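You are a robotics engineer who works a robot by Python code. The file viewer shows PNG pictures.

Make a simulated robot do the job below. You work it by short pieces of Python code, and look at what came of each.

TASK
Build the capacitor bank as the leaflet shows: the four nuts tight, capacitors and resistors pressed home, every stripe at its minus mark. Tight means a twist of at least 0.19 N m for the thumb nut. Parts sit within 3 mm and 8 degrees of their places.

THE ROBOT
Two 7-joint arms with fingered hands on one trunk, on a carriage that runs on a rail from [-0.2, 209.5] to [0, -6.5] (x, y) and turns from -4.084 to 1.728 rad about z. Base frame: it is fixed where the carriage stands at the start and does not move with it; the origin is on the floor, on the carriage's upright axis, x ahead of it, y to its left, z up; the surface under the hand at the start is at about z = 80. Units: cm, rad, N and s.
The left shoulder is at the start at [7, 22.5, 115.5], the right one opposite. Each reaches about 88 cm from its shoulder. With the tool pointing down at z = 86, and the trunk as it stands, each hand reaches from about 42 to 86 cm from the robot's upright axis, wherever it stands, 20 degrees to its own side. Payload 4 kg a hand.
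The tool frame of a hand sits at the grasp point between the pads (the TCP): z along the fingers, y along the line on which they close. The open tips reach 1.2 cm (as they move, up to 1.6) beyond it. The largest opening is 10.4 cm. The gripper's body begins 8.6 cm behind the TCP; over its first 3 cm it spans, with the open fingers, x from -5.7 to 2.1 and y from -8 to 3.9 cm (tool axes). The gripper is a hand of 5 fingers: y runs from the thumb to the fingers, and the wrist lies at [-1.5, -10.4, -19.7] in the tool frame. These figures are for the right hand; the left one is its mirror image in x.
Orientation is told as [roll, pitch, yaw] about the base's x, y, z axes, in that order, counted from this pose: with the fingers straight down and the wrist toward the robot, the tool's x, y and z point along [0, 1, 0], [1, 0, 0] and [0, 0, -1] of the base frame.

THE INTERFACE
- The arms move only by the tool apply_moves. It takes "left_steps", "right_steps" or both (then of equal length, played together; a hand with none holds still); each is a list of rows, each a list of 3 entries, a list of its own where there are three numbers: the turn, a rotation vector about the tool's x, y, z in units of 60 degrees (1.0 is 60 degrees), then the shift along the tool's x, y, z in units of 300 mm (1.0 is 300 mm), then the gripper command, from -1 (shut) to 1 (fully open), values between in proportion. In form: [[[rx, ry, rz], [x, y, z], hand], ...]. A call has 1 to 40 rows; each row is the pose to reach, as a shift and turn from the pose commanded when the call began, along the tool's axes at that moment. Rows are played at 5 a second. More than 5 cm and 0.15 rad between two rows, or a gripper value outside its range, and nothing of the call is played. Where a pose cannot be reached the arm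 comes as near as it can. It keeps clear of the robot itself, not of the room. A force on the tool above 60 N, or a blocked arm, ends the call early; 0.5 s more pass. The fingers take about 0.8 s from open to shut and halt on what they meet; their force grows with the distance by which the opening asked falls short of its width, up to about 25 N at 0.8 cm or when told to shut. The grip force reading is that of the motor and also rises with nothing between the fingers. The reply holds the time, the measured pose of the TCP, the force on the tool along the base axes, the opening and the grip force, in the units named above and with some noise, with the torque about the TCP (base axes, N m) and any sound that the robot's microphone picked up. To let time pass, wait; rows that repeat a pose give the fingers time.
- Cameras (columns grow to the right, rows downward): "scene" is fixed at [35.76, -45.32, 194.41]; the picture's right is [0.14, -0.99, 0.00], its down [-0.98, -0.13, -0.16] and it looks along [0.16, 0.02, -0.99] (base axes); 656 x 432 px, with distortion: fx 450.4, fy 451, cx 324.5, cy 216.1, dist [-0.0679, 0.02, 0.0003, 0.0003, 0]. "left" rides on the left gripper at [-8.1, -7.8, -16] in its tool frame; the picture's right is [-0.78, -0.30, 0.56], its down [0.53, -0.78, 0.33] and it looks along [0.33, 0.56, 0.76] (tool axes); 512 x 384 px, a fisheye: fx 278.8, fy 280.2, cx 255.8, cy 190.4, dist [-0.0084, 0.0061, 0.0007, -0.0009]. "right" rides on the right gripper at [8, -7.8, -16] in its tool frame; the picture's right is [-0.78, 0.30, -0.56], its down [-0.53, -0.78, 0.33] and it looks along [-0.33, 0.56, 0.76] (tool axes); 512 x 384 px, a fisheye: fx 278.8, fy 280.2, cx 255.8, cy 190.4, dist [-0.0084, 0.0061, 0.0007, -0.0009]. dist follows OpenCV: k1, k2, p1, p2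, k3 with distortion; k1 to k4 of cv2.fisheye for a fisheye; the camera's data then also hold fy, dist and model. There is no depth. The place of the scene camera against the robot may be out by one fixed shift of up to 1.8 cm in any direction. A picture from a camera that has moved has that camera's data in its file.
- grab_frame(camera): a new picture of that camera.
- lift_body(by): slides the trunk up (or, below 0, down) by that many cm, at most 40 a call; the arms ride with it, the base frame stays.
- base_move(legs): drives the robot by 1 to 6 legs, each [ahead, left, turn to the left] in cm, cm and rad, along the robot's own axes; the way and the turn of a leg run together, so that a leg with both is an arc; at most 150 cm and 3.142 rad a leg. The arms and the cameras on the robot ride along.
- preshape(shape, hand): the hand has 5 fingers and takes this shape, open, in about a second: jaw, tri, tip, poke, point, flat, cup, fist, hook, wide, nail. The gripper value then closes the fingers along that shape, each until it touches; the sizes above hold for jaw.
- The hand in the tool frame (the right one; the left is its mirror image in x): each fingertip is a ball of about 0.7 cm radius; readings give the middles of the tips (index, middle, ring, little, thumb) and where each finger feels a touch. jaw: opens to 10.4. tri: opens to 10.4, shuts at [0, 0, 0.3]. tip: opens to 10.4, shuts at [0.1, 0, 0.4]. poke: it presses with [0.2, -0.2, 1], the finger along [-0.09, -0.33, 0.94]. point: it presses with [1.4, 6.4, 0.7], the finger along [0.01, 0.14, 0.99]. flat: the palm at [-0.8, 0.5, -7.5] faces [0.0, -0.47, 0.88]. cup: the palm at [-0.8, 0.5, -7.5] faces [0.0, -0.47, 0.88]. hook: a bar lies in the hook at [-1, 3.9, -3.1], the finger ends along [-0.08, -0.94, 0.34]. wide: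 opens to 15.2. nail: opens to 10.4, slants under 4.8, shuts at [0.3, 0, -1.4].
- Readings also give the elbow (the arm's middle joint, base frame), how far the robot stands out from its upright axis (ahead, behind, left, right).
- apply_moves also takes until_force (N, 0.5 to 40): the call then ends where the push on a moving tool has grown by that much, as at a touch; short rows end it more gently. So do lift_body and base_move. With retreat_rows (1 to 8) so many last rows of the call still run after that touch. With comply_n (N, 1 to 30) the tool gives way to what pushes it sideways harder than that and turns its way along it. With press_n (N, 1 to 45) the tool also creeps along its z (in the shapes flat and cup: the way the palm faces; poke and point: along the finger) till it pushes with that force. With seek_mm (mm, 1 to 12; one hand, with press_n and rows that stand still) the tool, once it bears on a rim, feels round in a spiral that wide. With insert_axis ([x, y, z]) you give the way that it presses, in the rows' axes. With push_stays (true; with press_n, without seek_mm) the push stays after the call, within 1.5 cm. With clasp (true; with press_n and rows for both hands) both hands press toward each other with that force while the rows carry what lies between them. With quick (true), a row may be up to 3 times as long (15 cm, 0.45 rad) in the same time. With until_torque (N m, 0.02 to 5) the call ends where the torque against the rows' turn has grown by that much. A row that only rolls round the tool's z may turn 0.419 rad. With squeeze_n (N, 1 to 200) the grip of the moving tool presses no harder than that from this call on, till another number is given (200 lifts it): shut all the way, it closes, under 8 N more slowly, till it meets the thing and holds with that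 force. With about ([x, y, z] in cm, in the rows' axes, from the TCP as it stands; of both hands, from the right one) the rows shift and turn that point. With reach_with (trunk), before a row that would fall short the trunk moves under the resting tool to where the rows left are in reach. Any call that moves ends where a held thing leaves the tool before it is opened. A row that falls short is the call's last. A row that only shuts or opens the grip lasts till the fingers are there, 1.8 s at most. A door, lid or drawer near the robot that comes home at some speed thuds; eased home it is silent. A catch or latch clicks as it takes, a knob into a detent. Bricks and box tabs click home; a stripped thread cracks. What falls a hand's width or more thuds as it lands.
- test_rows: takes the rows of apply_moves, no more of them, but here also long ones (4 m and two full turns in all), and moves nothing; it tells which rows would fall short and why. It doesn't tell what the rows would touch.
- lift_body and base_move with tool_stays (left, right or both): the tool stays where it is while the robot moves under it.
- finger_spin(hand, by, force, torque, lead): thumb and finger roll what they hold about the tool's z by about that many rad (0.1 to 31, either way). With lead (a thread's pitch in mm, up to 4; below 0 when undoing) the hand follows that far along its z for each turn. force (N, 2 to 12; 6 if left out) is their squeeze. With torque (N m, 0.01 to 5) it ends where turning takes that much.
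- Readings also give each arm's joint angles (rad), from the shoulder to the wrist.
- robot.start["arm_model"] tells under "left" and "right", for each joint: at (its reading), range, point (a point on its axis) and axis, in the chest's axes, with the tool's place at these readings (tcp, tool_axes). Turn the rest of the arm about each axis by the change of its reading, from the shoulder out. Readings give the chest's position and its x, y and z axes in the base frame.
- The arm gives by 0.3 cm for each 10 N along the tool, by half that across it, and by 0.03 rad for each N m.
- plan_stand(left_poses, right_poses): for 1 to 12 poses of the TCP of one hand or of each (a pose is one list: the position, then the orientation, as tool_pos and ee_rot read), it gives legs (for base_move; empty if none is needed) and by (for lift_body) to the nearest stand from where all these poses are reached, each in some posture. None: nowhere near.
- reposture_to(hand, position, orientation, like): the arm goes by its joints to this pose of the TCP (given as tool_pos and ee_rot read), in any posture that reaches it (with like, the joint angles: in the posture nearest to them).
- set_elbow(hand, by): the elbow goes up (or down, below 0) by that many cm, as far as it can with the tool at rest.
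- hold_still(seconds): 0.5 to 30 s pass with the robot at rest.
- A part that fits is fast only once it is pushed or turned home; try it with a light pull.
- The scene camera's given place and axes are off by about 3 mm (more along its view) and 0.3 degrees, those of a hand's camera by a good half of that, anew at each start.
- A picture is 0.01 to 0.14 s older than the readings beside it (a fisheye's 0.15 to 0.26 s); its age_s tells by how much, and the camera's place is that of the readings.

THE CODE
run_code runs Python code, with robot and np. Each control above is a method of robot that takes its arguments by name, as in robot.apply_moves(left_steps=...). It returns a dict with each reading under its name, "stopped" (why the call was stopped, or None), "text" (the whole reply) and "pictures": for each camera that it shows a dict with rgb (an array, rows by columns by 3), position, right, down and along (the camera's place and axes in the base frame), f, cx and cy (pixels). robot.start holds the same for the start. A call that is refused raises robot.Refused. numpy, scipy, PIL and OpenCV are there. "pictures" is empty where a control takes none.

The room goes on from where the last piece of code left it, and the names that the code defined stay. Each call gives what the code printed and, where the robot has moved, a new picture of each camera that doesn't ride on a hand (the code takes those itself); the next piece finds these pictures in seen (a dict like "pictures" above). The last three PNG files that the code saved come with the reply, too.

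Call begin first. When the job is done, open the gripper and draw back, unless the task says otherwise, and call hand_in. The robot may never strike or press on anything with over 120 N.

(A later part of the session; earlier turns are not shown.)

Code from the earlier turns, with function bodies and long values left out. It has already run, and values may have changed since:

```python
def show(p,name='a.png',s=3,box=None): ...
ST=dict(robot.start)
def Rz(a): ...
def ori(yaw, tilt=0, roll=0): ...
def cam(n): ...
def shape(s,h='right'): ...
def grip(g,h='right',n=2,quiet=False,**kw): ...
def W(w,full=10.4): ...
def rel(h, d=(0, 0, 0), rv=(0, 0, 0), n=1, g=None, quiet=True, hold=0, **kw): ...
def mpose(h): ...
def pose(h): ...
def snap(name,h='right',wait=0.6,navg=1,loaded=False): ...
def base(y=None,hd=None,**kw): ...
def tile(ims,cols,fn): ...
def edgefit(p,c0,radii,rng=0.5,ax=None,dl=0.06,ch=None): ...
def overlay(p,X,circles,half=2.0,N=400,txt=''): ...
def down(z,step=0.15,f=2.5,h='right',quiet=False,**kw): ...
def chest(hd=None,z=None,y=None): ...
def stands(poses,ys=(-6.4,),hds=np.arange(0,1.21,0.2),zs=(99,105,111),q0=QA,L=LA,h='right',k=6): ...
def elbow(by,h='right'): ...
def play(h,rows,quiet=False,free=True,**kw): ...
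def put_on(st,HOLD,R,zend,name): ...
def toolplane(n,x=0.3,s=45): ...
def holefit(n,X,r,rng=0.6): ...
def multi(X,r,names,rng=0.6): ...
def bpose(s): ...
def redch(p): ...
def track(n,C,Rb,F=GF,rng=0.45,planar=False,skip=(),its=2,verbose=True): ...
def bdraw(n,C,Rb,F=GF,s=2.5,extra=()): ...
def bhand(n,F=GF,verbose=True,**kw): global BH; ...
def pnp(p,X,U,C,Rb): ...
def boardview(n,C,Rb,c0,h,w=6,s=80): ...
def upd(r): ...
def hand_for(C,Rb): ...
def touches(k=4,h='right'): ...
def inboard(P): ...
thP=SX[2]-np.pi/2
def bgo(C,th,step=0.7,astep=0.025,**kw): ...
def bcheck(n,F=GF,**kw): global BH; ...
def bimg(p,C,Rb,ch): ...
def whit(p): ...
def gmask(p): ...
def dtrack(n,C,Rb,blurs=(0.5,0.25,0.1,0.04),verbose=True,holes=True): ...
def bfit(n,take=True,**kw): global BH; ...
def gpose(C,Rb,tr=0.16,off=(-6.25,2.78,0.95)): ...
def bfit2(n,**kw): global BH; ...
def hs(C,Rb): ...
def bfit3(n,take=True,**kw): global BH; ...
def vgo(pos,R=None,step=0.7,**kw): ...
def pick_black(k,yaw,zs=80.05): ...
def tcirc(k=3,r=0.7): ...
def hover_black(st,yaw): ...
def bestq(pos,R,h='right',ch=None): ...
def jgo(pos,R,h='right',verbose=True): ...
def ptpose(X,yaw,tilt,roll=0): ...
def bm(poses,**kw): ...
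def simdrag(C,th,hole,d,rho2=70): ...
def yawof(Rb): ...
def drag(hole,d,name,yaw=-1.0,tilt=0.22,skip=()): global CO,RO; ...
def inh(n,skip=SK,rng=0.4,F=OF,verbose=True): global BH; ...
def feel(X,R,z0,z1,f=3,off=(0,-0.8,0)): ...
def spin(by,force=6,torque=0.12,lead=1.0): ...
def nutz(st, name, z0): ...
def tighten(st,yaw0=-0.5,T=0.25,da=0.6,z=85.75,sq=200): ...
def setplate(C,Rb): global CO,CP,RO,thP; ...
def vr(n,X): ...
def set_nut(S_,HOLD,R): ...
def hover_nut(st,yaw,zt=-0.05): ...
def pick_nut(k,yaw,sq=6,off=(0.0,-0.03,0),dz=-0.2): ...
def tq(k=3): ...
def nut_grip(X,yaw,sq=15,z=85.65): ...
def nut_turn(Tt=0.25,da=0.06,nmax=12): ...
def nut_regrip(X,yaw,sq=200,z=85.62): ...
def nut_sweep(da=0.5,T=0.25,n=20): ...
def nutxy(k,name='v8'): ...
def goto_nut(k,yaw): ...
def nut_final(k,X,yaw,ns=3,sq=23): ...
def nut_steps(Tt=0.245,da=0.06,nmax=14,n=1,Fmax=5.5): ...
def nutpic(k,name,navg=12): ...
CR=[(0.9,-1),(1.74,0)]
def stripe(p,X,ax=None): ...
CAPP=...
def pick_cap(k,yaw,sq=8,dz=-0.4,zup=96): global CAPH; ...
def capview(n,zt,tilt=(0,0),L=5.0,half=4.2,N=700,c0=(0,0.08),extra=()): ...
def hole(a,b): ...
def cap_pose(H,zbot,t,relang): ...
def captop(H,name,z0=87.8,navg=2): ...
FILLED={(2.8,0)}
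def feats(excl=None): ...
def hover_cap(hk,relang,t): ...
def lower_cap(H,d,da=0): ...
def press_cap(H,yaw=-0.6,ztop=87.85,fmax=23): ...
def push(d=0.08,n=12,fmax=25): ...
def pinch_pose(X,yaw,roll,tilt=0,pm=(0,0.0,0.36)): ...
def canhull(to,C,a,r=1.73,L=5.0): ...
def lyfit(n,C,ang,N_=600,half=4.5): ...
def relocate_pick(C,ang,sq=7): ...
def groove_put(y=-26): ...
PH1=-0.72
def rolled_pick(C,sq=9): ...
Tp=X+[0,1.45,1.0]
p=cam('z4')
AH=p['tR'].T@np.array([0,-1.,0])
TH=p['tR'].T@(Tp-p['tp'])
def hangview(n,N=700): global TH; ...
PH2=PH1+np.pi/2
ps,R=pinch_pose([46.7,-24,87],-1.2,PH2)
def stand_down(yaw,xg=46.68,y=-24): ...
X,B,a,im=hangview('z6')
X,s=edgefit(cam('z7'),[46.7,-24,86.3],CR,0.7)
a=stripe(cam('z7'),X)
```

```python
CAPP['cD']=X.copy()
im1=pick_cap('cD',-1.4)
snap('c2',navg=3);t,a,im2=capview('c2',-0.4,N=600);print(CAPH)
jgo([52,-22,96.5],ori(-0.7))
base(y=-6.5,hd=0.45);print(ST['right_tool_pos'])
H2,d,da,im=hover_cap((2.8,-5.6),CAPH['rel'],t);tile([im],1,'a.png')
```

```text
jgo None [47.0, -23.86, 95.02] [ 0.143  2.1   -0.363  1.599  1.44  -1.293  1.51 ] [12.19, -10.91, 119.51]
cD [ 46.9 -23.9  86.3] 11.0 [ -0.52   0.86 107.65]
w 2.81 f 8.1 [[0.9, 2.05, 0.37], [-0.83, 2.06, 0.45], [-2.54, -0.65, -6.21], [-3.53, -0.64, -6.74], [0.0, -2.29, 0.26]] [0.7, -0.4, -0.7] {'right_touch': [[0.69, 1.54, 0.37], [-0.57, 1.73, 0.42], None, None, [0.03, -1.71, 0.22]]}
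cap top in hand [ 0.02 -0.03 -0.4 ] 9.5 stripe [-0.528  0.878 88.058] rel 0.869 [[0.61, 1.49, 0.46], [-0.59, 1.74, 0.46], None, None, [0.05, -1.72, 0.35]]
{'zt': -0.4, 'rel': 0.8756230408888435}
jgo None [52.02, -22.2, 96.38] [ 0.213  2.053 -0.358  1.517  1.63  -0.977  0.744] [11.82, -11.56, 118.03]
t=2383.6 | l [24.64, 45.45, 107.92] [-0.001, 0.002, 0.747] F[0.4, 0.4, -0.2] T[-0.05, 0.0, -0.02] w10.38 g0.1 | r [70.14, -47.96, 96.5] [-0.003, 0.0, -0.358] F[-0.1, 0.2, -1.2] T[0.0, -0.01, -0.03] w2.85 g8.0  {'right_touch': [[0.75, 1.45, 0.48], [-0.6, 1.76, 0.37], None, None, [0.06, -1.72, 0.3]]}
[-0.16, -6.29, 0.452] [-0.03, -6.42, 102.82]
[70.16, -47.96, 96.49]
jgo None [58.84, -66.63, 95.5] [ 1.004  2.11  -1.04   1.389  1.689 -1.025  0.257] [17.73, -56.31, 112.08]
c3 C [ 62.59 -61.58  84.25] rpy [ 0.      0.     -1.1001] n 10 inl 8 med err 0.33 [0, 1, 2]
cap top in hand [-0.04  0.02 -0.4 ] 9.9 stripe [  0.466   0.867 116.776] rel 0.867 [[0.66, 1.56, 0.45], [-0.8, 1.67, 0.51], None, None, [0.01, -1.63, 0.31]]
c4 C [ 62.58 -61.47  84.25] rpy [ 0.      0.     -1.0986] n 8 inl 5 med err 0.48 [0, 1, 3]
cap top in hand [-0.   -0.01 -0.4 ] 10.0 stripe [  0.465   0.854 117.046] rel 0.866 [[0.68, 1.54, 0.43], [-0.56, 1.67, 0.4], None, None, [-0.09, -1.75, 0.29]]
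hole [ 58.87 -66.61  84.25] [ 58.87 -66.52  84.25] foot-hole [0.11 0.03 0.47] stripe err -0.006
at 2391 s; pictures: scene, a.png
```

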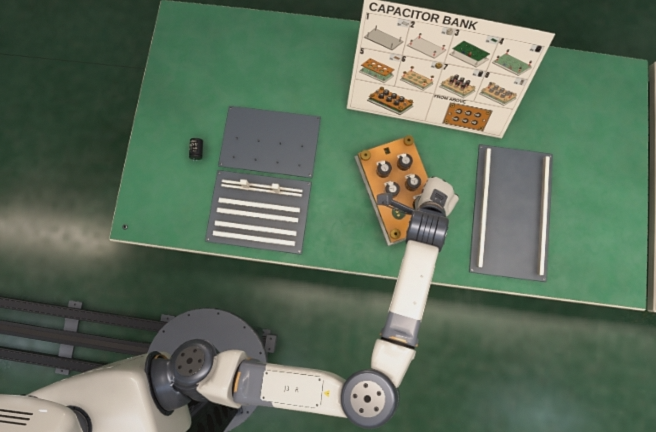

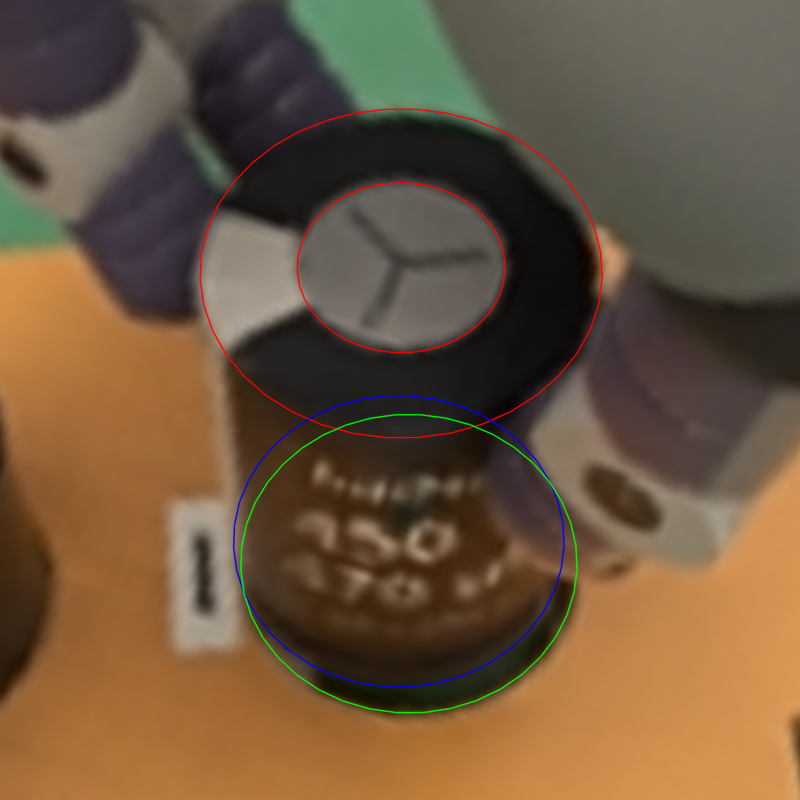

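```python
ok=lower_cap(H2,d*0.9,0);print(ok)
z,im=captop(H2,'c6');tile([im],1,'a.png')
if ok and z<88.3:
    press_cap(H2,yaw=-0.6);FILLED.add((2.8,-5.6))
```

```text
t=2395.3 | r [58.81, -66.56, 88.05] [0.005, -0.003, -0.4] F[1.3, 0.4, -0.7] T[0.01, -0.02, -0.01] w2.11 g7.8  {'right_touch': [[0.71, 1.47, 0.38], [-0.47, 1.75, 0.89], None, None, [-0.04, -1.72, 0.31]]}
t=2397.9 STOP: stopped in row 10 (right hand): the force on the tool changed by as much as was asked; the commanded pose now lies on the row's line, as far along as the tool got | r [58.64, -66.49, 87.37] [0.003, -0.004, -0.4] F[0.6, -0.6, 0.9] T[-0.01, 0.02, 0.0] w2.11 g8.0  {'right_touch': [[0.69, 1.62, 0.43], [-0.58, 1.65, 0.82], None, None, [-0.1, -1.76, 0.32]]}
True
cap top [ 58.84 -66.53  88.41] off [-0.03 -0.01] 10.5 stripe err 0.053 [  0.8 132.4]
at 2402 s; pictures: scene, a.png
```

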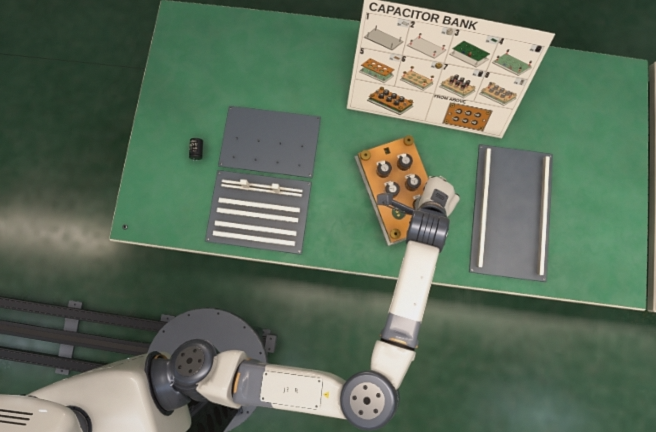

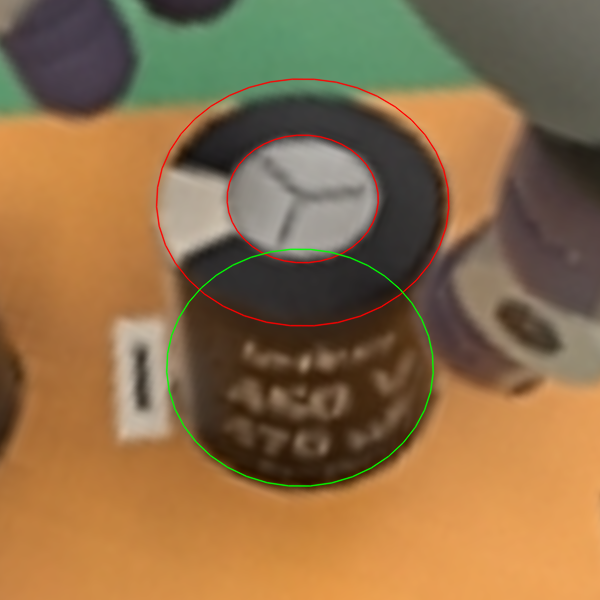

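```python
press_cap(H2,yaw=-0.6);FILLED.add((2.8,-5.6))
vgo([60,-68,93],ori(-0.6),0.8)
snap('c7',navg=3)
def capcheck(n):
    p=cam(n);ims=[]
    for hk in sorted(FILLED):
        H=hole(*hk);X,s=edgefit(p,[H[0],H[1],87.2],[(0.9,-1)],0.5);a=stripe(p,X);print(hk,'top offset',(X-H)[:2].round(2),round(s,1),'stripe err',round(a[0]-thP-np.pi/2,3),np.round(a[1:],1))
capcheck('c7');show(cam('c7'),'a.png',3)
```

```text
poke 0.02 [[0.3, 0.4, 0.41], [-0.92, -0.27, -4.52], [-2.47, -0.67, -5.19], [-3.94, -0.83, -5.32], [1.07, -0.04, -3.91]]
t=2410.7 STOP: stopped in row 17 (right hand): the force on the tool changed by as much as was asked; the commanded pose now lies on the row's line, as far along as the tool got | r [58.45, -66.58, 88.94] [0.0, -0.001, -0.597] F[0.4, 0.4, 0.5] T[-0.02, 0.02, 0.0] w0.02 g0.1  {'right_touch': [[0.48, 0.49, 1.08], None, None, None, None]}
[(88.97, 87.78, 2.3), (88.92, 87.95, 4.7), (88.88, 87.88, 6.1), (88.91, 87.9, 8.9), (88.66, 87.78, 4.2), (88.42, 87.73, 6.8), (88.42, 87.73, 7.5), (88.4, 87.66, 9.1), (88.31, 87.67, 10.5), (88.22, 87.62, 11.3), (88.19, 87.55, 13.0), (87.79, 87.22, 13.3), (87.93, 87.33, 15.1), (87.94, 87.39, 19.0), (87.93, 87.32, 21.1), (87.78, 87.22, 21.3), (87.74, 87.31, 23.9)] [ 4.5 -3.7 23.9] [[0.8, -0.97, 0.43], None, None, None, None] [0.46, -1.12, -0.28]
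t=2427.6 STOP: stopped in row 7 (right hand): the force on the tool changed by as much as was asked; the commanded pose now lies on the row's line, as far along as the tool got | r [58.45, -66.9, 88.12] [-0.002, 0.001, -0.598] F[0.2, 0.9, 1.9] T[0.03, -0.04, 0.02] w0.02 g0.2  {'right_touch': [[0.71, -0.58, 0.79], None, None, None, None]}
PRESSED: first touch 88.94 now 88.12 sank 0.82
tri 9.46 [[0.84, 5.1, 0.49], [-0.91, 5.48, 0.46], [-2.53, -0.69, -5.44], [-3.61, -0.83, -6.24], [0.07, -5.55, 0.22]]
(-2.8, 0) top offset [0.06 0.03] 9.4 stripe err 0.0 [  0.9 142. ]
(-2.8, 5.6) top offset [-0.01  0.02] 8.2 stripe err -0.007 [  0.8 162.8]
(2.8, -5.6) top offset [-0.1   0.06] 6.5 stripe err -0.013 [  0.9 150.4]
(2.8, 0) top offset [0.04 0.02] 7.3 stripe err -0.009 [  0.8 153.5]
(2.8, 5.6) top offset [0.03 0.03] 6.9 stripe err -0.005 [  0.8 168.3]
at 2434 s; pictures: scene, a.png
```

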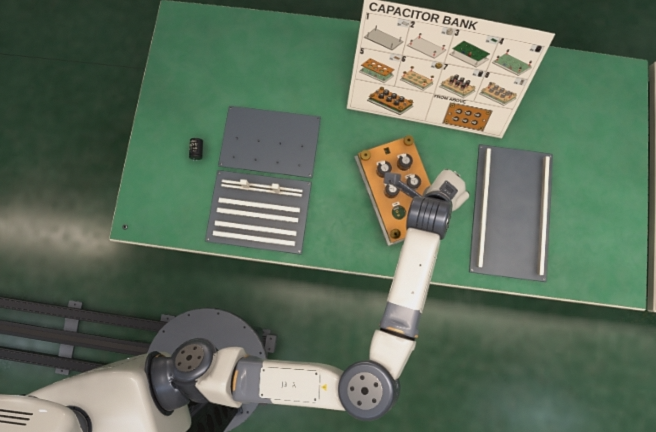

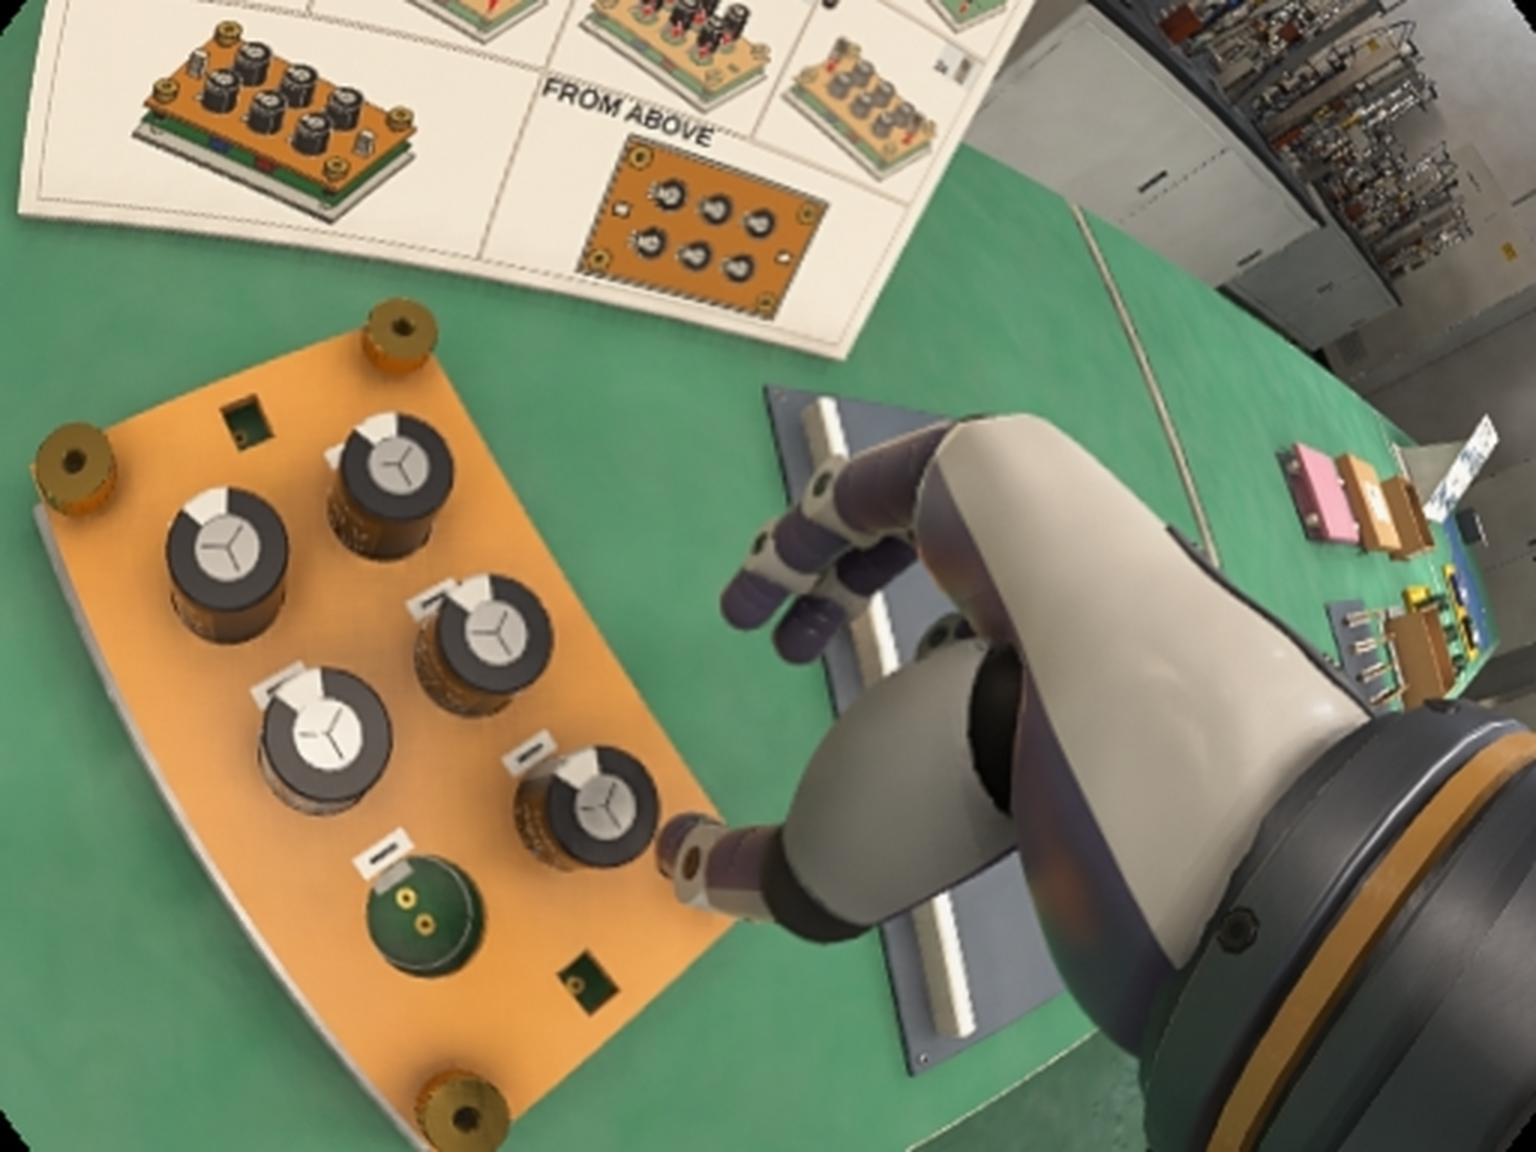

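```python
jgo([60,-50,96],ori(-0.7))
base(y=40,hd=0.35);print(chest()[0])
grip(W(5.2),quiet=True)
jgo([66.55,-7.75,94],ori(-1.45));vgo([66.55,-7.75,87.3],ori(-1.45),0.8)
snap('z1',navg=3);CD,aD,im=lyfit('z1',[66.55,-7.75,81.8],-3.02);tile([im],1,'a.png')
```

```text
jgo None [60.1, -49.94, 96.05] [ 0.665  2.142 -0.693  1.861  1.414 -1.215  1.192] [20.54, -53.96, 117.11]
t=2439.9 | l [29.85, 88.05, 107.78] [0.0, 0.001, 0.64] F[1.2, 0.2, 0.4] T[-0.02, -0.02, 0.02] w10.38 g0.0 | r [54.93, -10.49, 96.0] [0.0, 0.001, -0.803] F[0.4, 0.8, -0.5] T[0.03, 0.02, -0.01] w4.69 g0.1  
[0.24, 39.0, 0.347] [-0.01, 39.15, 102.73]
[ -0.03  39.1  102.73]
jgo None [66.62, -7.89, 94.06] [-0.412  2.178  0.077  1.356  1.56  -1.445  1.775] [32.94, -2.45, 119.49]
lying [67.02 -7.87 81.8 ] -3.009 1.24
at 2447 s; pictures: scene, a.png
```

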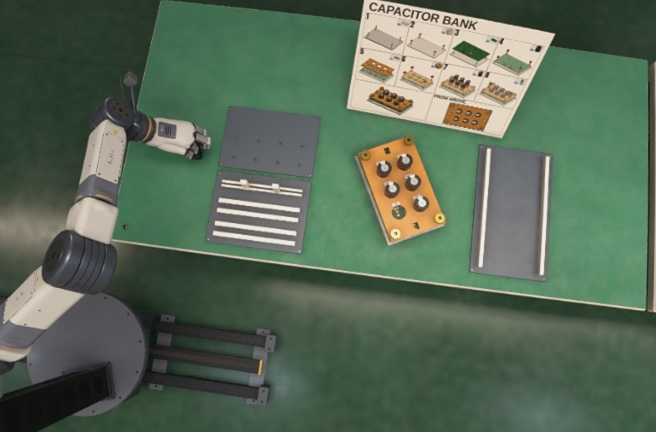

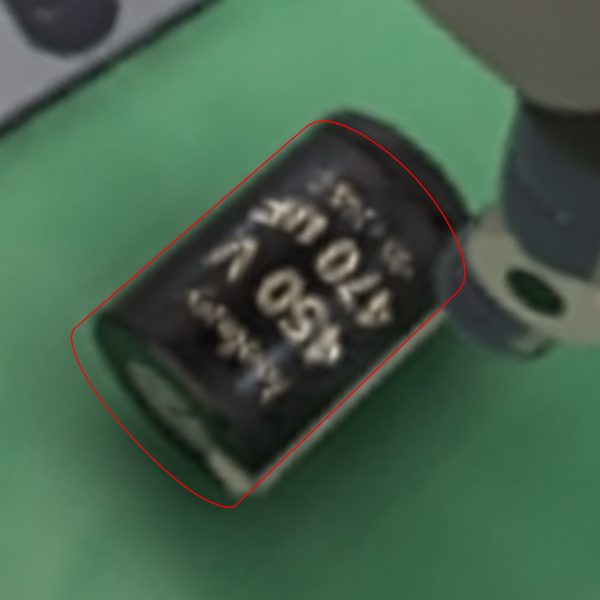

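```python
relocate_pick(np.array([66.6,-7.85,81.8]),-3.015)
vgo([66.6,-7.85,93],None,1.0)
jgo([55,-15,93],ori(-0.6))
base(y=40,hd=0.1)
jgo([46.7,-26,93],ori(0))
groove_put()
snap('z2',navg=3);CD,aD,im=lyfit('z2',[46.7,-26,82.92],-1.571);tile([im],1,'a.png')
```

```text
w 3.2 f 7.5 [[0.78, 2.3, 0.4], [-0.92, 2.26, 0.42], [-2.47, -0.72, -6.26], [-3.61, -0.8, -6.76], [0.05, -2.34, 0.41]] [-0.1, -0.4, 0.9] {'right_touch': [[0.78, 1.73, 0.38], [-0.96, 1.65, 0.44], None, None, [-0.02, -1.72, 0.19]]}
jgo None [55.1, -15.04, 93.04] [ 0.813  2.128 -0.918  1.763  1.461 -1.011  0.85 ] [13.72, -11.42, 115.06]
t=2463.0 | l [41.03, 80.35, 107.77] [-0.001, 0.004, 0.394] F[-0.3, 0.5, -0.5] T[-0.01, -0.02, 0.0] w10.38 g0.1 | r [40.2, -25.79, 92.96] [0.0, 0.002, -0.846] F[-0.2, 0.4, -0.7] T[0.05, -0.02, 0.03] w3.06 g6.7  {'right_touch': [[0.94, 1.73, 0.39], [-0.84, 1.75, 0.46], None, None, [-0.01, -1.69, 0.27]]}
[-0.47, 40.23, 0.103] [-0.04, 40.1, 102.59]
jgo None [46.73, -25.94, 92.98] [ 0.646  1.934 -0.75   1.337  2.14  -0.97  -0.456] [7.04, -14.29, 112.32]
t=2473.4 STOP: stopped in row 14 (right hand): the force on the tool changed by as much as was asked; the commanded pose now lies on the row's line, as far along as the tool got | r [46.72, -26.28, 83.16] [-0.006, 0.004, 0.001] F[0.6, -0.4, 0.5] T[0.0, -0.02, 0.02] w3.11 g7.1  {'right_touch': [[0.79, 1.7, 0.32], [-0.92, 1.72, 0.42], None, None, [0.08, -1.72, 0.3]]}
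lying [ 46.83 -26.17  82.92] -1.574 1.21
at 2479 s; pictures: scene, a.png
```

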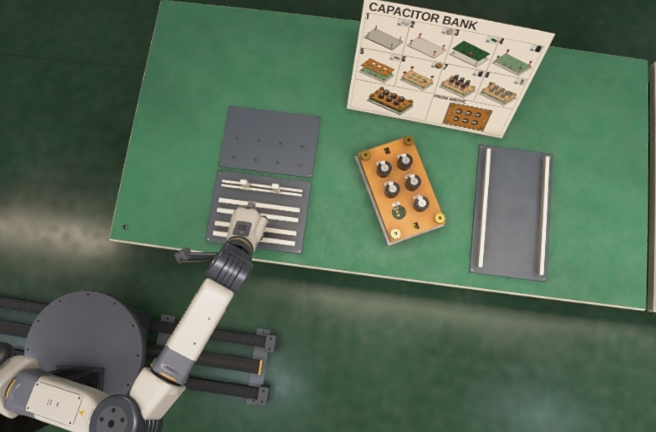

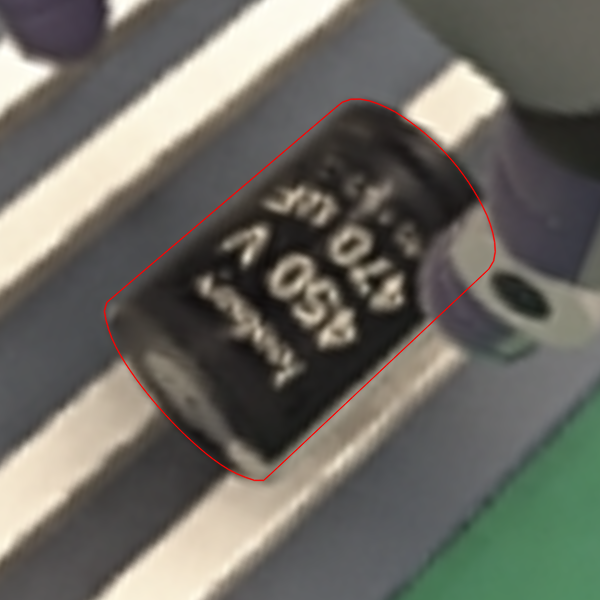

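```python
CD=np.array([46.73,-26.2,82.92])
X,im=rolled_pick(CD)
p=cam('z4');a=np.array([0,-1.,0]);Tp=X+[0,1.45,1.0]
Tp,s=edgefit(p,Tp,CR,0.3,ax=a);print(Tp,s)
im0=overlay(p,Tp+a*1.5,[(Tp,0.9,(255,0,0),a),(Tp,1.74,(255,0,0),a),(Tp+5*a,1.74,(0,0,255),a)],4.5,700)
AH=p['tR'].T@np.array([0,-1.,0]);TH=p['tR'].T@(Tp-p['tp']);print(AH.round(3),TH.round(2))
rel('right',(0,0,9),n=12)
ps,R=pinch_pose([46.7,-24,93],-0.6,0.0);jgo(ps,R)
ps,R=pinch_pose([46.7,-24,93],-1.2,PH2);jgo(ps,R)
ps,R=pinch_pose([46.7,-24,87],-1.2,PH2);vgo(ps,R,0.7)
X,B,a,im=hangview('z5');tile([im0,im],2,'a.png')
```

```text
[ 0.328  2.15  -0.784  1.901  0.883 -0.607  0.574] [7.8, -10.99, 119.49]
lying [ 46.93 -26.39  82.92] -1.567 1.09
w 2.85 f 8.2 [[0.82, 2.1, 0.43], [-0.94, 2.19, 0.49], [-2.51, -0.68, -6.38], [-3.55, -0.78, -6.84], [0.07, -2.35, 0.37]] [-0.4, 0.1, 0.5] {'right_touch': [[0.7, 1.59, 0.27], [-0.79, 1.66, 0.48], None, None, [-0.01, -1.8, 0.32]]}
[ 46.72 -23.7   83.9 ] 9.431164248172433
[-0.75   0.     0.661] [ 1.03 -0.07 -0.64]
jgo None [46.85, -24.05, 93.41] [ 0.508  2.07  -0.691  1.628  1.655 -0.864  0.588] [6.28, -12.12, 116.54]
jgo None [46.36, -24.15, 93.33] [ 1.101  2.145 -1.306  1.847  1.286 -0.419  1.662] [-2.58, -12.28, 110.98]
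top [ 46.78 -23.96  88.42] 13.4 foot [ 46.8  -23.96  83.42] stripe [  1.73   0.87 177.95] [[0.85, 1.62, 0.29], [-0.65, 1.68, 0.55], None, None, [-0.04, -1.65, 0.28]]
at 2502 s; pictures: scene, a.png
```

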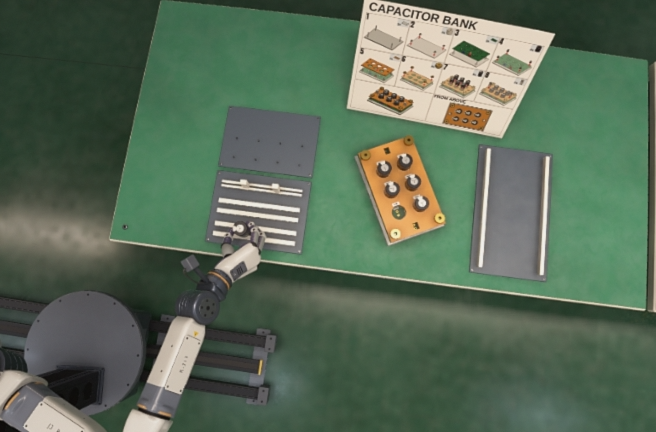

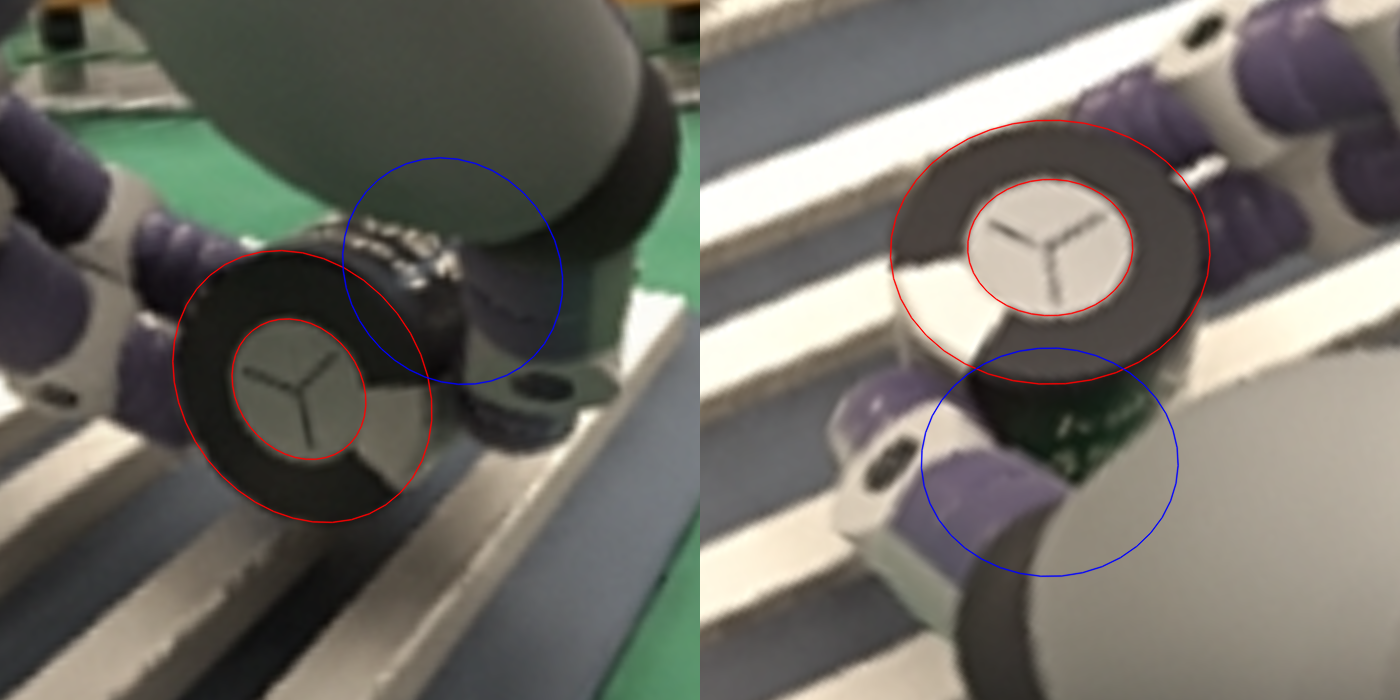

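```python
z=stand_down(-1.2)
if z<86.8:
    r=rel('right',(0,0,-0.15),n=3,until_force=3)
    grip(W(3.4),n=3,quiet=True);grip(W(4.0),n=2,quiet=True);grip(W(5.2),n=3,quiet=True)
    rel('right',(0,0,4),n=8,until_force=3);rel('right',(0,0,4.5),n=6)
    jgo([46.7,-24,94],ori(-0.5))
    snap('z7',navg=3);X,s=edgefit(cam('z7'),[46.7,-24,86.3],CR,0.7);a=stripe(cam('z7'),X);print(X.round(2),s,a)
    tile([overlay(cam('z7'),X-[0,0,2],[(X,0.9),(X,1.74),(X-[0,0,5],1.72,(0,0,255))],4.5,600)],1,'a.png')
```

```text
t=2507.3 STOP: stopped in row 15 (right hand): the force on the tool changed by as much as was asked; the commanded pose now lies on the row's line, as far along as the tool got | r [46.49, -24.02, 85.36] [0.852, -0.003, -1.203] F[0.6, -0.6, 1.6] T[-0.01, -0.01, 0.01] w2.75 g9.0  {'right_touch': [[0.8, 1.71, 0.3], [-0.8, 1.73, 0.57], None, None, [0.06, -1.67, 0.35]]}
top at [ 46.72 -23.9   86.56]
jgo None [46.6, -24.05, 94.09] [ 0.557  2.054 -0.71   1.599  1.726 -0.866  0.421] [5.88, -12.8, 116.31]
[ 46.78 -23.86  86.3 ] 12.732116483392659 (1.7301894433431872, 0.9022939261922798, 184.2781923877679)
at 2518 s; pictures: scene, a.png
```

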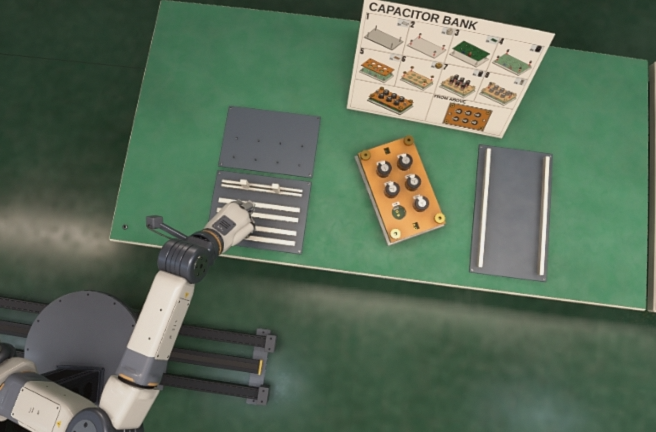

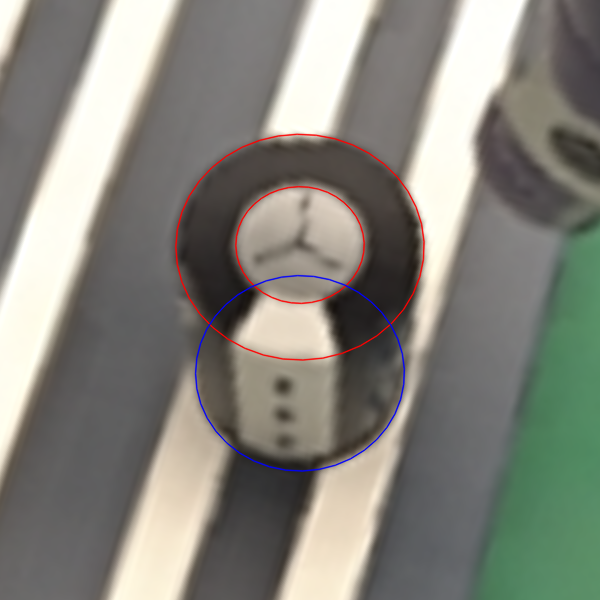

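```python
CAPP['cF']=X.copy()
im1=pick_cap('cF',-0.5)
snap('c2',navg=3);t,a,im2=capview('c2',-0.4,N=600);print(CAPH)
jgo([47,-22,96.5],ori(-1.2))
base(y=-6.5,hd=0.35);print(ST['right_tool_pos'])
H2,d,da,im=hover_cap((-2.8,-5.6),CAPH['rel'],t);tile([im],1,'a.png')
```

```text
jgo None [46.83, -23.84, 95.06] [ 0.552  2.058 -0.682  1.593  1.733 -0.89   0.417] [5.93, -12.65, 116.26]
cF [ 46.8  -23.85  86.3 ] 12.5 [  1.72   0.91 163.41]
w 2.98 f 7.7 [[0.83, 2.06, 0.38], [-0.79, 2.22, 0.41], [-2.53, -0.71, -6.16], [-3.71, -0.69, -6.81], [0.01, -2.23, 0.25]] [-0.3, -0.6, 0.2] {'right_touch': [[0.63, 1.68, 0.38], [-0.63, 1.69, 0.42], None, None, [0.06, -1.64, 0.31]]}
cap top in hand [ 0.09  0.12 -0.4 ] 9.4 stripe [  1.708   0.907 129.252] rel 2.21 [[0.69, 1.58, 0.46], [-0.72, 1.71, 0.4], None, None, [0.1, -1.57, 0.3]]
{'zt': -0.4, 'rel': 2.2151558550079162}
jgo None [47.02, -21.95, 96.58] [ 0.234  2.112 -0.377  1.676  1.45  -1.232  1.358] [9.91, -11.18, 119.95]
t=2539.4 | l [29.85, 42.52, 107.85] [-0.001, 0.002, 0.642] F[0.3, 0.3, -0.7] T[-0.01, 0.02, 0.0] w10.38 g0.2 | r [60.99, -55.1, 96.49] [0.001, 0.001, -0.949] F[-0.9, -0.2, -0.5] T[0.01, 0.01, -0.03] w2.82 g8.2  {'right_touch': [[0.72, 1.58, 0.4], [-0.71, 1.63, 0.44], None, None, [0.12, -1.54, 0.31]]}
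[-0.15, -6.22, 0.347] [-0.03, -6.39, 103.05]
[61.02, -55.1, 96.47]
jgo None [56.23, -61.39, 95.4] [ 0.031  2.173 -0.379  1.503  1.59  -1.522  1.909] [24.99, -51.64, 121.48]
c3 C [ 62.65 -61.62  84.25] rpy [ 0.     0.    -1.098] n 9 inl 7 med err 0.29 [0, 1, 3]
cap top in hand [ 0.03  0.1  -0.4 ] 9.8 stripe [ 0.476  0.933 88.244] rel 2.218 [[0.68, 1.6, 0.37], [-0.66, 1.74, 0.42], None, None, [-0.02, -1.62, 0.4]]
c4 C [ 62.72 -61.63  84.25] rpy [ 0.      0.     -1.0946] n 8 inl 6 med err 0.33 [0, 1, 3]
cap top in hand [ 0.06  0.12 -0.4 ] 9.9 stripe [ 0.449  0.903 99.47 ] rel 2.192 [[0.68, 1.67, 0.39], [-0.66, 1.71, 0.4], None, None, [0.06, -1.56, 0.31]]
hole [ 56.39 -61.67  84.25] [ 56.46 -61.71  84.25] foot-hole [-0.02 -0.03  0.5 ] stripe err -0.024
at 2546 s; pictures: scene, a.png
```

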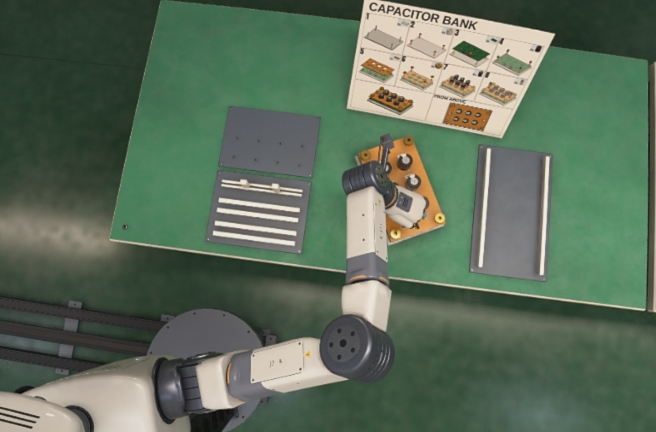

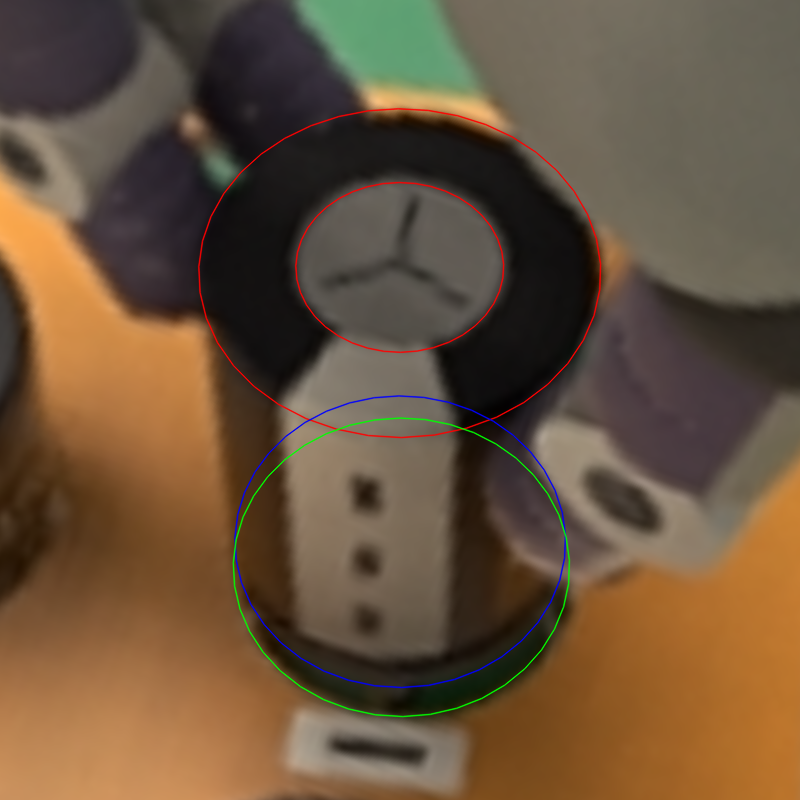

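```python
ok=lower_cap(H2,d,da*0.5);print(ok)
z,im=captop(H2,'c6');tile([im],1,'a.png')
PB=np.array([0.25,0.1,0.33])
def press_at(H,ztop,yaw=-0.6,tilt=0.25,fmax=23,zs=92,d=0.16):
    R=ori(yaw,tilt);P=lambda z:np.array([H[0],H[1],z+0.72])-R@PB
    vgo(P(max(ztop+2.5,zs-1.5)),R,0.9);vgo(P(ztop+0.9),R,0.5,until_force=3)
    r=down(P(ztop-0.6)[2],0.08,2.5,quiet=True);z0=r['right_tool_pos'][2]-P(0)[2]
    push(d,20,fmax)
    rel('right',(0,0,1.8),n=6);vgo(P(z0+0.5),R,0.4,until_force=3);r=down(P(z0-1.3)[2],0.07,2.5,quiet=True);z1=r['right_tool_pos'][2]-P(0)[2]
    print('PRESSED: top was',round(z0,2),'now',round(z1,2),ST.get('right_touch'))
    vgo(P(max(ztop+2.5,zs-1.5)),R,0.8)
if ok and z<88.5:
    vgo(pose('right')[0]*[1,1,0]+[0,0,93],step=0.8);shape('poke');jgo([56,-61,93],ori(-0.8,0.25))
    press_at(H2,87.85,yaw=-0.8);FILLED.add((-2.8,-5.6))
```

```text
t=2550.5 | r [56.33, -61.69, 87.99] [0.003, 0.001, -1.733] F[0.3, -0.9, -0.8] T[-0.05, 0.01, 0.03] w2.69 g7.9  {'right_touch': [[0.7, 1.68, 0.43], [-0.76, 1.63, 0.41], None, None, [-0.06, -1.53, 0.27]]}
t=2553.8 STOP: stopped in row 14 (right hand): the force on the tool changed by as much as was asked; the commanded pose now lies on the row's line, as far along as the tool got | r [56.42, -61.6, 87.23] [0.003, 0.001, -1.733] F[0.2, -1.3, 1.8] T[-0.06, 0.02, 0.01] w2.70 g8.2  {'right_touch': [[0.76, 1.59, 0.47], [-0.83, 1.71, 0.39], None, None, [0.03, -1.58, 0.27]]}
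True
cap top [ 56.4  -61.63  87.64] off [-0.06  0.08] 11.1 stripe err -0.007 [ 0.9 98.4]
poke 0.01 [[0.16, 0.47, 0.39], [-0.92, -0.4, -4.19], [-2.52, -0.7, -4.85], [-3.91, -0.96, -5.48], [1.21, 0.12, -3.67]]
jgo None [56.08, -61.0, 92.89] [ 0.833  2.131 -0.988  1.948  0.993 -1.038  1.391] [13.65, -56.94, 115.03]
t=2569.0 STOP: stopped in row 18 (right hand): the force on the tool changed by as much as was asked; the commanded pose now lies on the row's line, as far along as the tool got | r [56.06, -61.84, 88.64] [-0.009, -0.251, -0.798] F[0.5, -0.5, 1.6] T[-0.02, -0.01, -0.01] w0.01 g0.1  {'right_touch': [[0.51, 0.34, 1.12], None, None, None, None]}
[(88.62, 87.63, 1.1), (88.58, 87.44, 4.3), (88.58, 87.48, 7.2), (88.52, 87.45, 8.6), (88.55, 87.43, 10.1), (88.43, 87.46, 10.9), (88.31, 87.27, 12.1), (88.13, 87.01, 10.7), (88.12, 86.98, 13.6), (88.13, 87.05, 14.8), (88.06, 87.05, 17.2), (88.08, 87.13, 18.2), (88.08, 87.02, 20.5), (88.1, 87.21, 22.8), (87.94, 86.86, 25.7)] [-3.9  3.4 25.7] [[0.42, 0.71, 1.08], None, None, None, None] [0.19, 0.21, 0.43]
t=2587.0 STOP: stopped in row 19 (right hand): the force on the tool changed by as much as was asked; the commanded pose now lies on the row's line, as far along as the tool got | r [56.09, -61.79, 88.11] [-0.002, -0.252, -0.798] F[0.8, 0.5, 0.8] T[0.02, 0.0, 0.01] w0.01 g0.0  {'right_touch': [[0.31, 0.29, 1.15], None, None, None, None]}
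PRESSED: top was 87.62 now 87.09 [[0.31, 0.29, 1.15], None, None, None, None]
at 2588 s; pictures: scene, a.png
```

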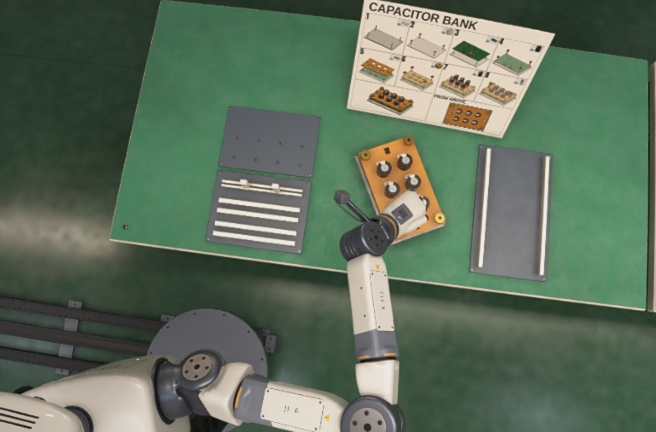

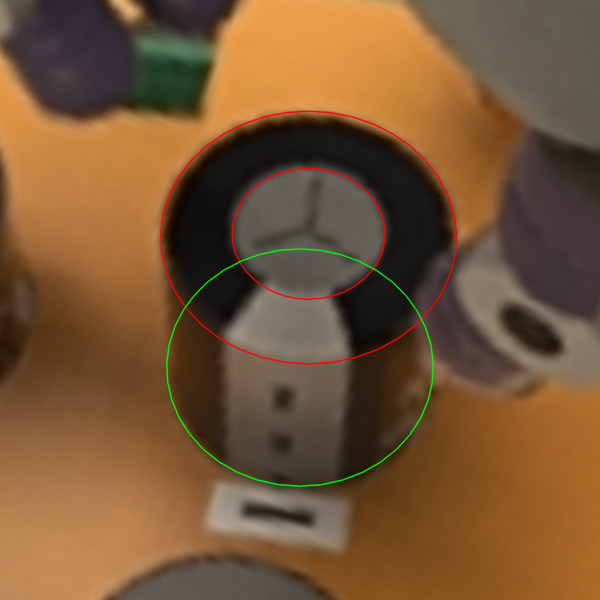

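```python
setplate([62.62,-61.56],Rz(-1.098))
for hk in ((2.8,-5.6),(-2.8,0),(2.8,0),(-2.8,5.6),(2.8,5.6)):
    print(hk);press_at(hole(*hk),87.2,yaw=-0.8,fmax=23,zs=91,d=0.22)
```

```text
(2.8, -5.6)
t=2595.0 STOP: stopped in row 14 (right hand): the force on the tool changed by as much as was asked; the commanded pose now lies on the row's line, as far along as the tool got | r [58.72, -66.72, 88.32] [0.004, -0.25, -0.799] F[0.4, -0.9, -0.2] T[0.0, 0.0, -0.01] w0.01 g0.1  {'right_touch': [[0.45, 0.44, 1.06], None, None, None, None]}
[(88.26, 87.07, 5.7), (88.27, 87.19, 6.7), (88.18, 87.06, 8.0), (88.04, 87.06, 10.8), (88.14, 87.08, 13.1), (88.1, 86.99, 14.6), (88.06, 87.02, 18.6), (88.07, 87.0, 22.1), (88.03, 87.05, 23.1)] [ 0.5  0.6 23.1] [[0.55, 0.55, 0.98], None, None, None, None] [0.22, 0.13, 0.25]
t=2606.6 STOP: stopped in row 13 (right hand): the force on the tool changed by as much as was asked; the commanded pose now lies on the row's line, as far along as the tool got | r [58.62, -66.51, 88.18] [0.004, -0.252, -0.801] F[-0.6, -0.3, -0.6] T[-0.01, 0.01, 0.0] w0.01 g0.2  
PRESSED: top was 87.3 now 87.16 None
(-2.8, 0)
t=2614.6 STOP: stopped in row 15 (right hand): the force on the tool changed by as much as was asked; the commanded pose now lies on the row's line, as far along as the tool got | r [60.96, -59.16, 88.25] [-0.004, -0.246, -0.797] F[0.6, -0.6, 0.3] T[0.01, -0.03, 0.0] w0.01 g0.1  {'right_touch': [[0.52, 0.28, 1.09], None, None, None, None]}
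[(88.16, 87.07, 2.4), (88.14, 87.0, 7.5), (88.19, 87.08, 11.3), (88.14, 87.01, 12.6), (88.13, 87.03, 16.0), (88.18, 87.03, 17.6), (88.19, 87.07, 21.2), (88.14, 86.97, 23.5)] [-1.5  2.  23.5] [[0.57, 0.4, 1.17], None, None, None, None] [0.21, 0.0, 0.2]
t=2624.8 STOP: stopped in row 11 (right hand): the force on the tool changed by as much as was asked; the commanded pose now lies on the row's line, as far along as the tool got | r [61.12, -58.92, 88.35] [0.001, -0.251, -0.805] F[-0.3, 0.2, -0.1] T[0.03, 0.0, -0.01] w0.01 g0.1  
PRESSED: top was 87.23 now 87.33 None
(2.8, 0)
t=2632.3 STOP: stopped in row 15 (right hand): the force on the tool changed by as much as was asked; the commanded pose now lies on the row's line, as far along as the tool got | r [63.53, -64.1, 88.08] [0.0, -0.251, -0.797] F[-0.2, -0.4, 0.8] T[0.0, 0.01, 0.0] w0.01 g0.1  {'right_touch': [[0.44, 0.21, 1.07], None, None, None, None]}
[(88.07, 86.97, 3.2), (88.1, 87.13, 5.6), (88.14, 87.01, 8.1), (88.13, 87.04, 11.2), (88.15, 87.06, 14.3), (88.21, 87.1, 17.8), (88.21, 87.12, 21.1), (88.13, 87.02, 23.1)] [-0.2  0.8 23.1] [[0.57, 0.49, 1.11], None, None, None, None] [0.19, 0.16, 0.22]
t=2642.6 STOP: stopped in row 11 (right hand): the force on the tool changed by as much as was asked; the commanded pose now lies on the row's line, as far along as the tool got | r [63.49, -64.16, 88.18] [-0.001, -0.25, -0.799] F[-0.6, 0.9, 0.8] T[0.02, 0.01, -0.02] w0.01 g0.1  {'right_touch': [[0.46, 0.37, 1.08], None, None, None, None]}
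PRESSED: top was 87.06 now 87.16 [[0.46, 0.37, 1.08], None, None, None, None]
(-2.8, 5.6)
t=2650.8 STOP: stopped in row 15 (right hand): the force on the tool changed by as much as was asked; the commanded pose now lies on the row's line, as far along as the tool got | r [66.14, -56.49, 88.11] [-0.003, -0.25, -0.799] F[0.2, 0.5, 1.0] T[-0.01, -0.03, -0.01] w0.01 g0.1  
[(88.1, 87.01, 2.4), (88.09, 87.01, 5.9), (88.14, 87.03, 7.7), (88.14, 87.06, 11.4), (88.14, 87.13, 14.7), (88.14, 87.0, 18.1), (88.12, 87.05, 20.6), (88.18, 87.14, 22.8), (88.06, 86.87, 23.9)] [-1.2  0.  23.9] [[0.54, 0.5, 1.19], None, None, None, None] [0.17, 0.06, 0.28]
t=2661.8 STOP: stopped in row 10 (right hand): the force on the tool changed by as much as was asked; the commanded pose now lies on the row's line, as far along as the tool got | r [65.96, -56.44, 88.17] [0.0, -0.248, -0.799] F[-0.4, -1.1, -0.1] T[0.03, 0.01, 0.01] w0.01 g0.0  {'right_touch': [[0.42, 0.28, 1.05], None, None, None, None]}
PRESSED: top was 87.09 now 87.15 [[0.42, 0.28, 1.05], None, None, None, None]
(2.8, 5.6)
t=2669.2 STOP: stopped in row 14 (right hand): the force on the tool changed by as much as was asked; the commanded pose now lies on the row's line, as far along as the tool got | r [68.49, -61.57, 88.21] [0.0, -0.249, -0.799] F[0.1, 0.7, 0.6] T[0.02, 0.0, -0.01] w0.01 g0.0  {'right_touch': [[0.42, 0.35, 1.13], None, None, None, None]}
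[(88.2, 87.07, 3.1), (88.2, 87.1, 5.7), (88.2, 87.12, 9.1), (88.2, 87.09, 11.9), (88.03, 87.11, 12.1), (88.03, 87.11, 18.0), (88.08, 86.97, 19.3), (88.1, 86.98, 22.4), (88.15, 87.12, 23.7)] [ 1.9 -0.9 23.7] [[0.52, 0.37, 1.03], None, None, None, None] [0.18, -0.04, 0.34]
t=2680.8 STOP: stopped in row 12 (right hand): the force on the tool changed by as much as was asked; the commanded pose now lies on the row's line, as far along as the tool got | r [68.5, -61.48, 88.17] [0.0, -0.253, -0.799] F[-0.3, 0.6, 1.2] T[-0.02, 0.03, 0.04] w0.01 g0.1  {'right_touch': [[0.45, 0.44, 1.1], None, None, None, None]}
PRESSED: top was 87.19 now 87.15 [[0.45, 0.44, 1.1], None, None, None, None]
at 2682 s; pictures: scene
```

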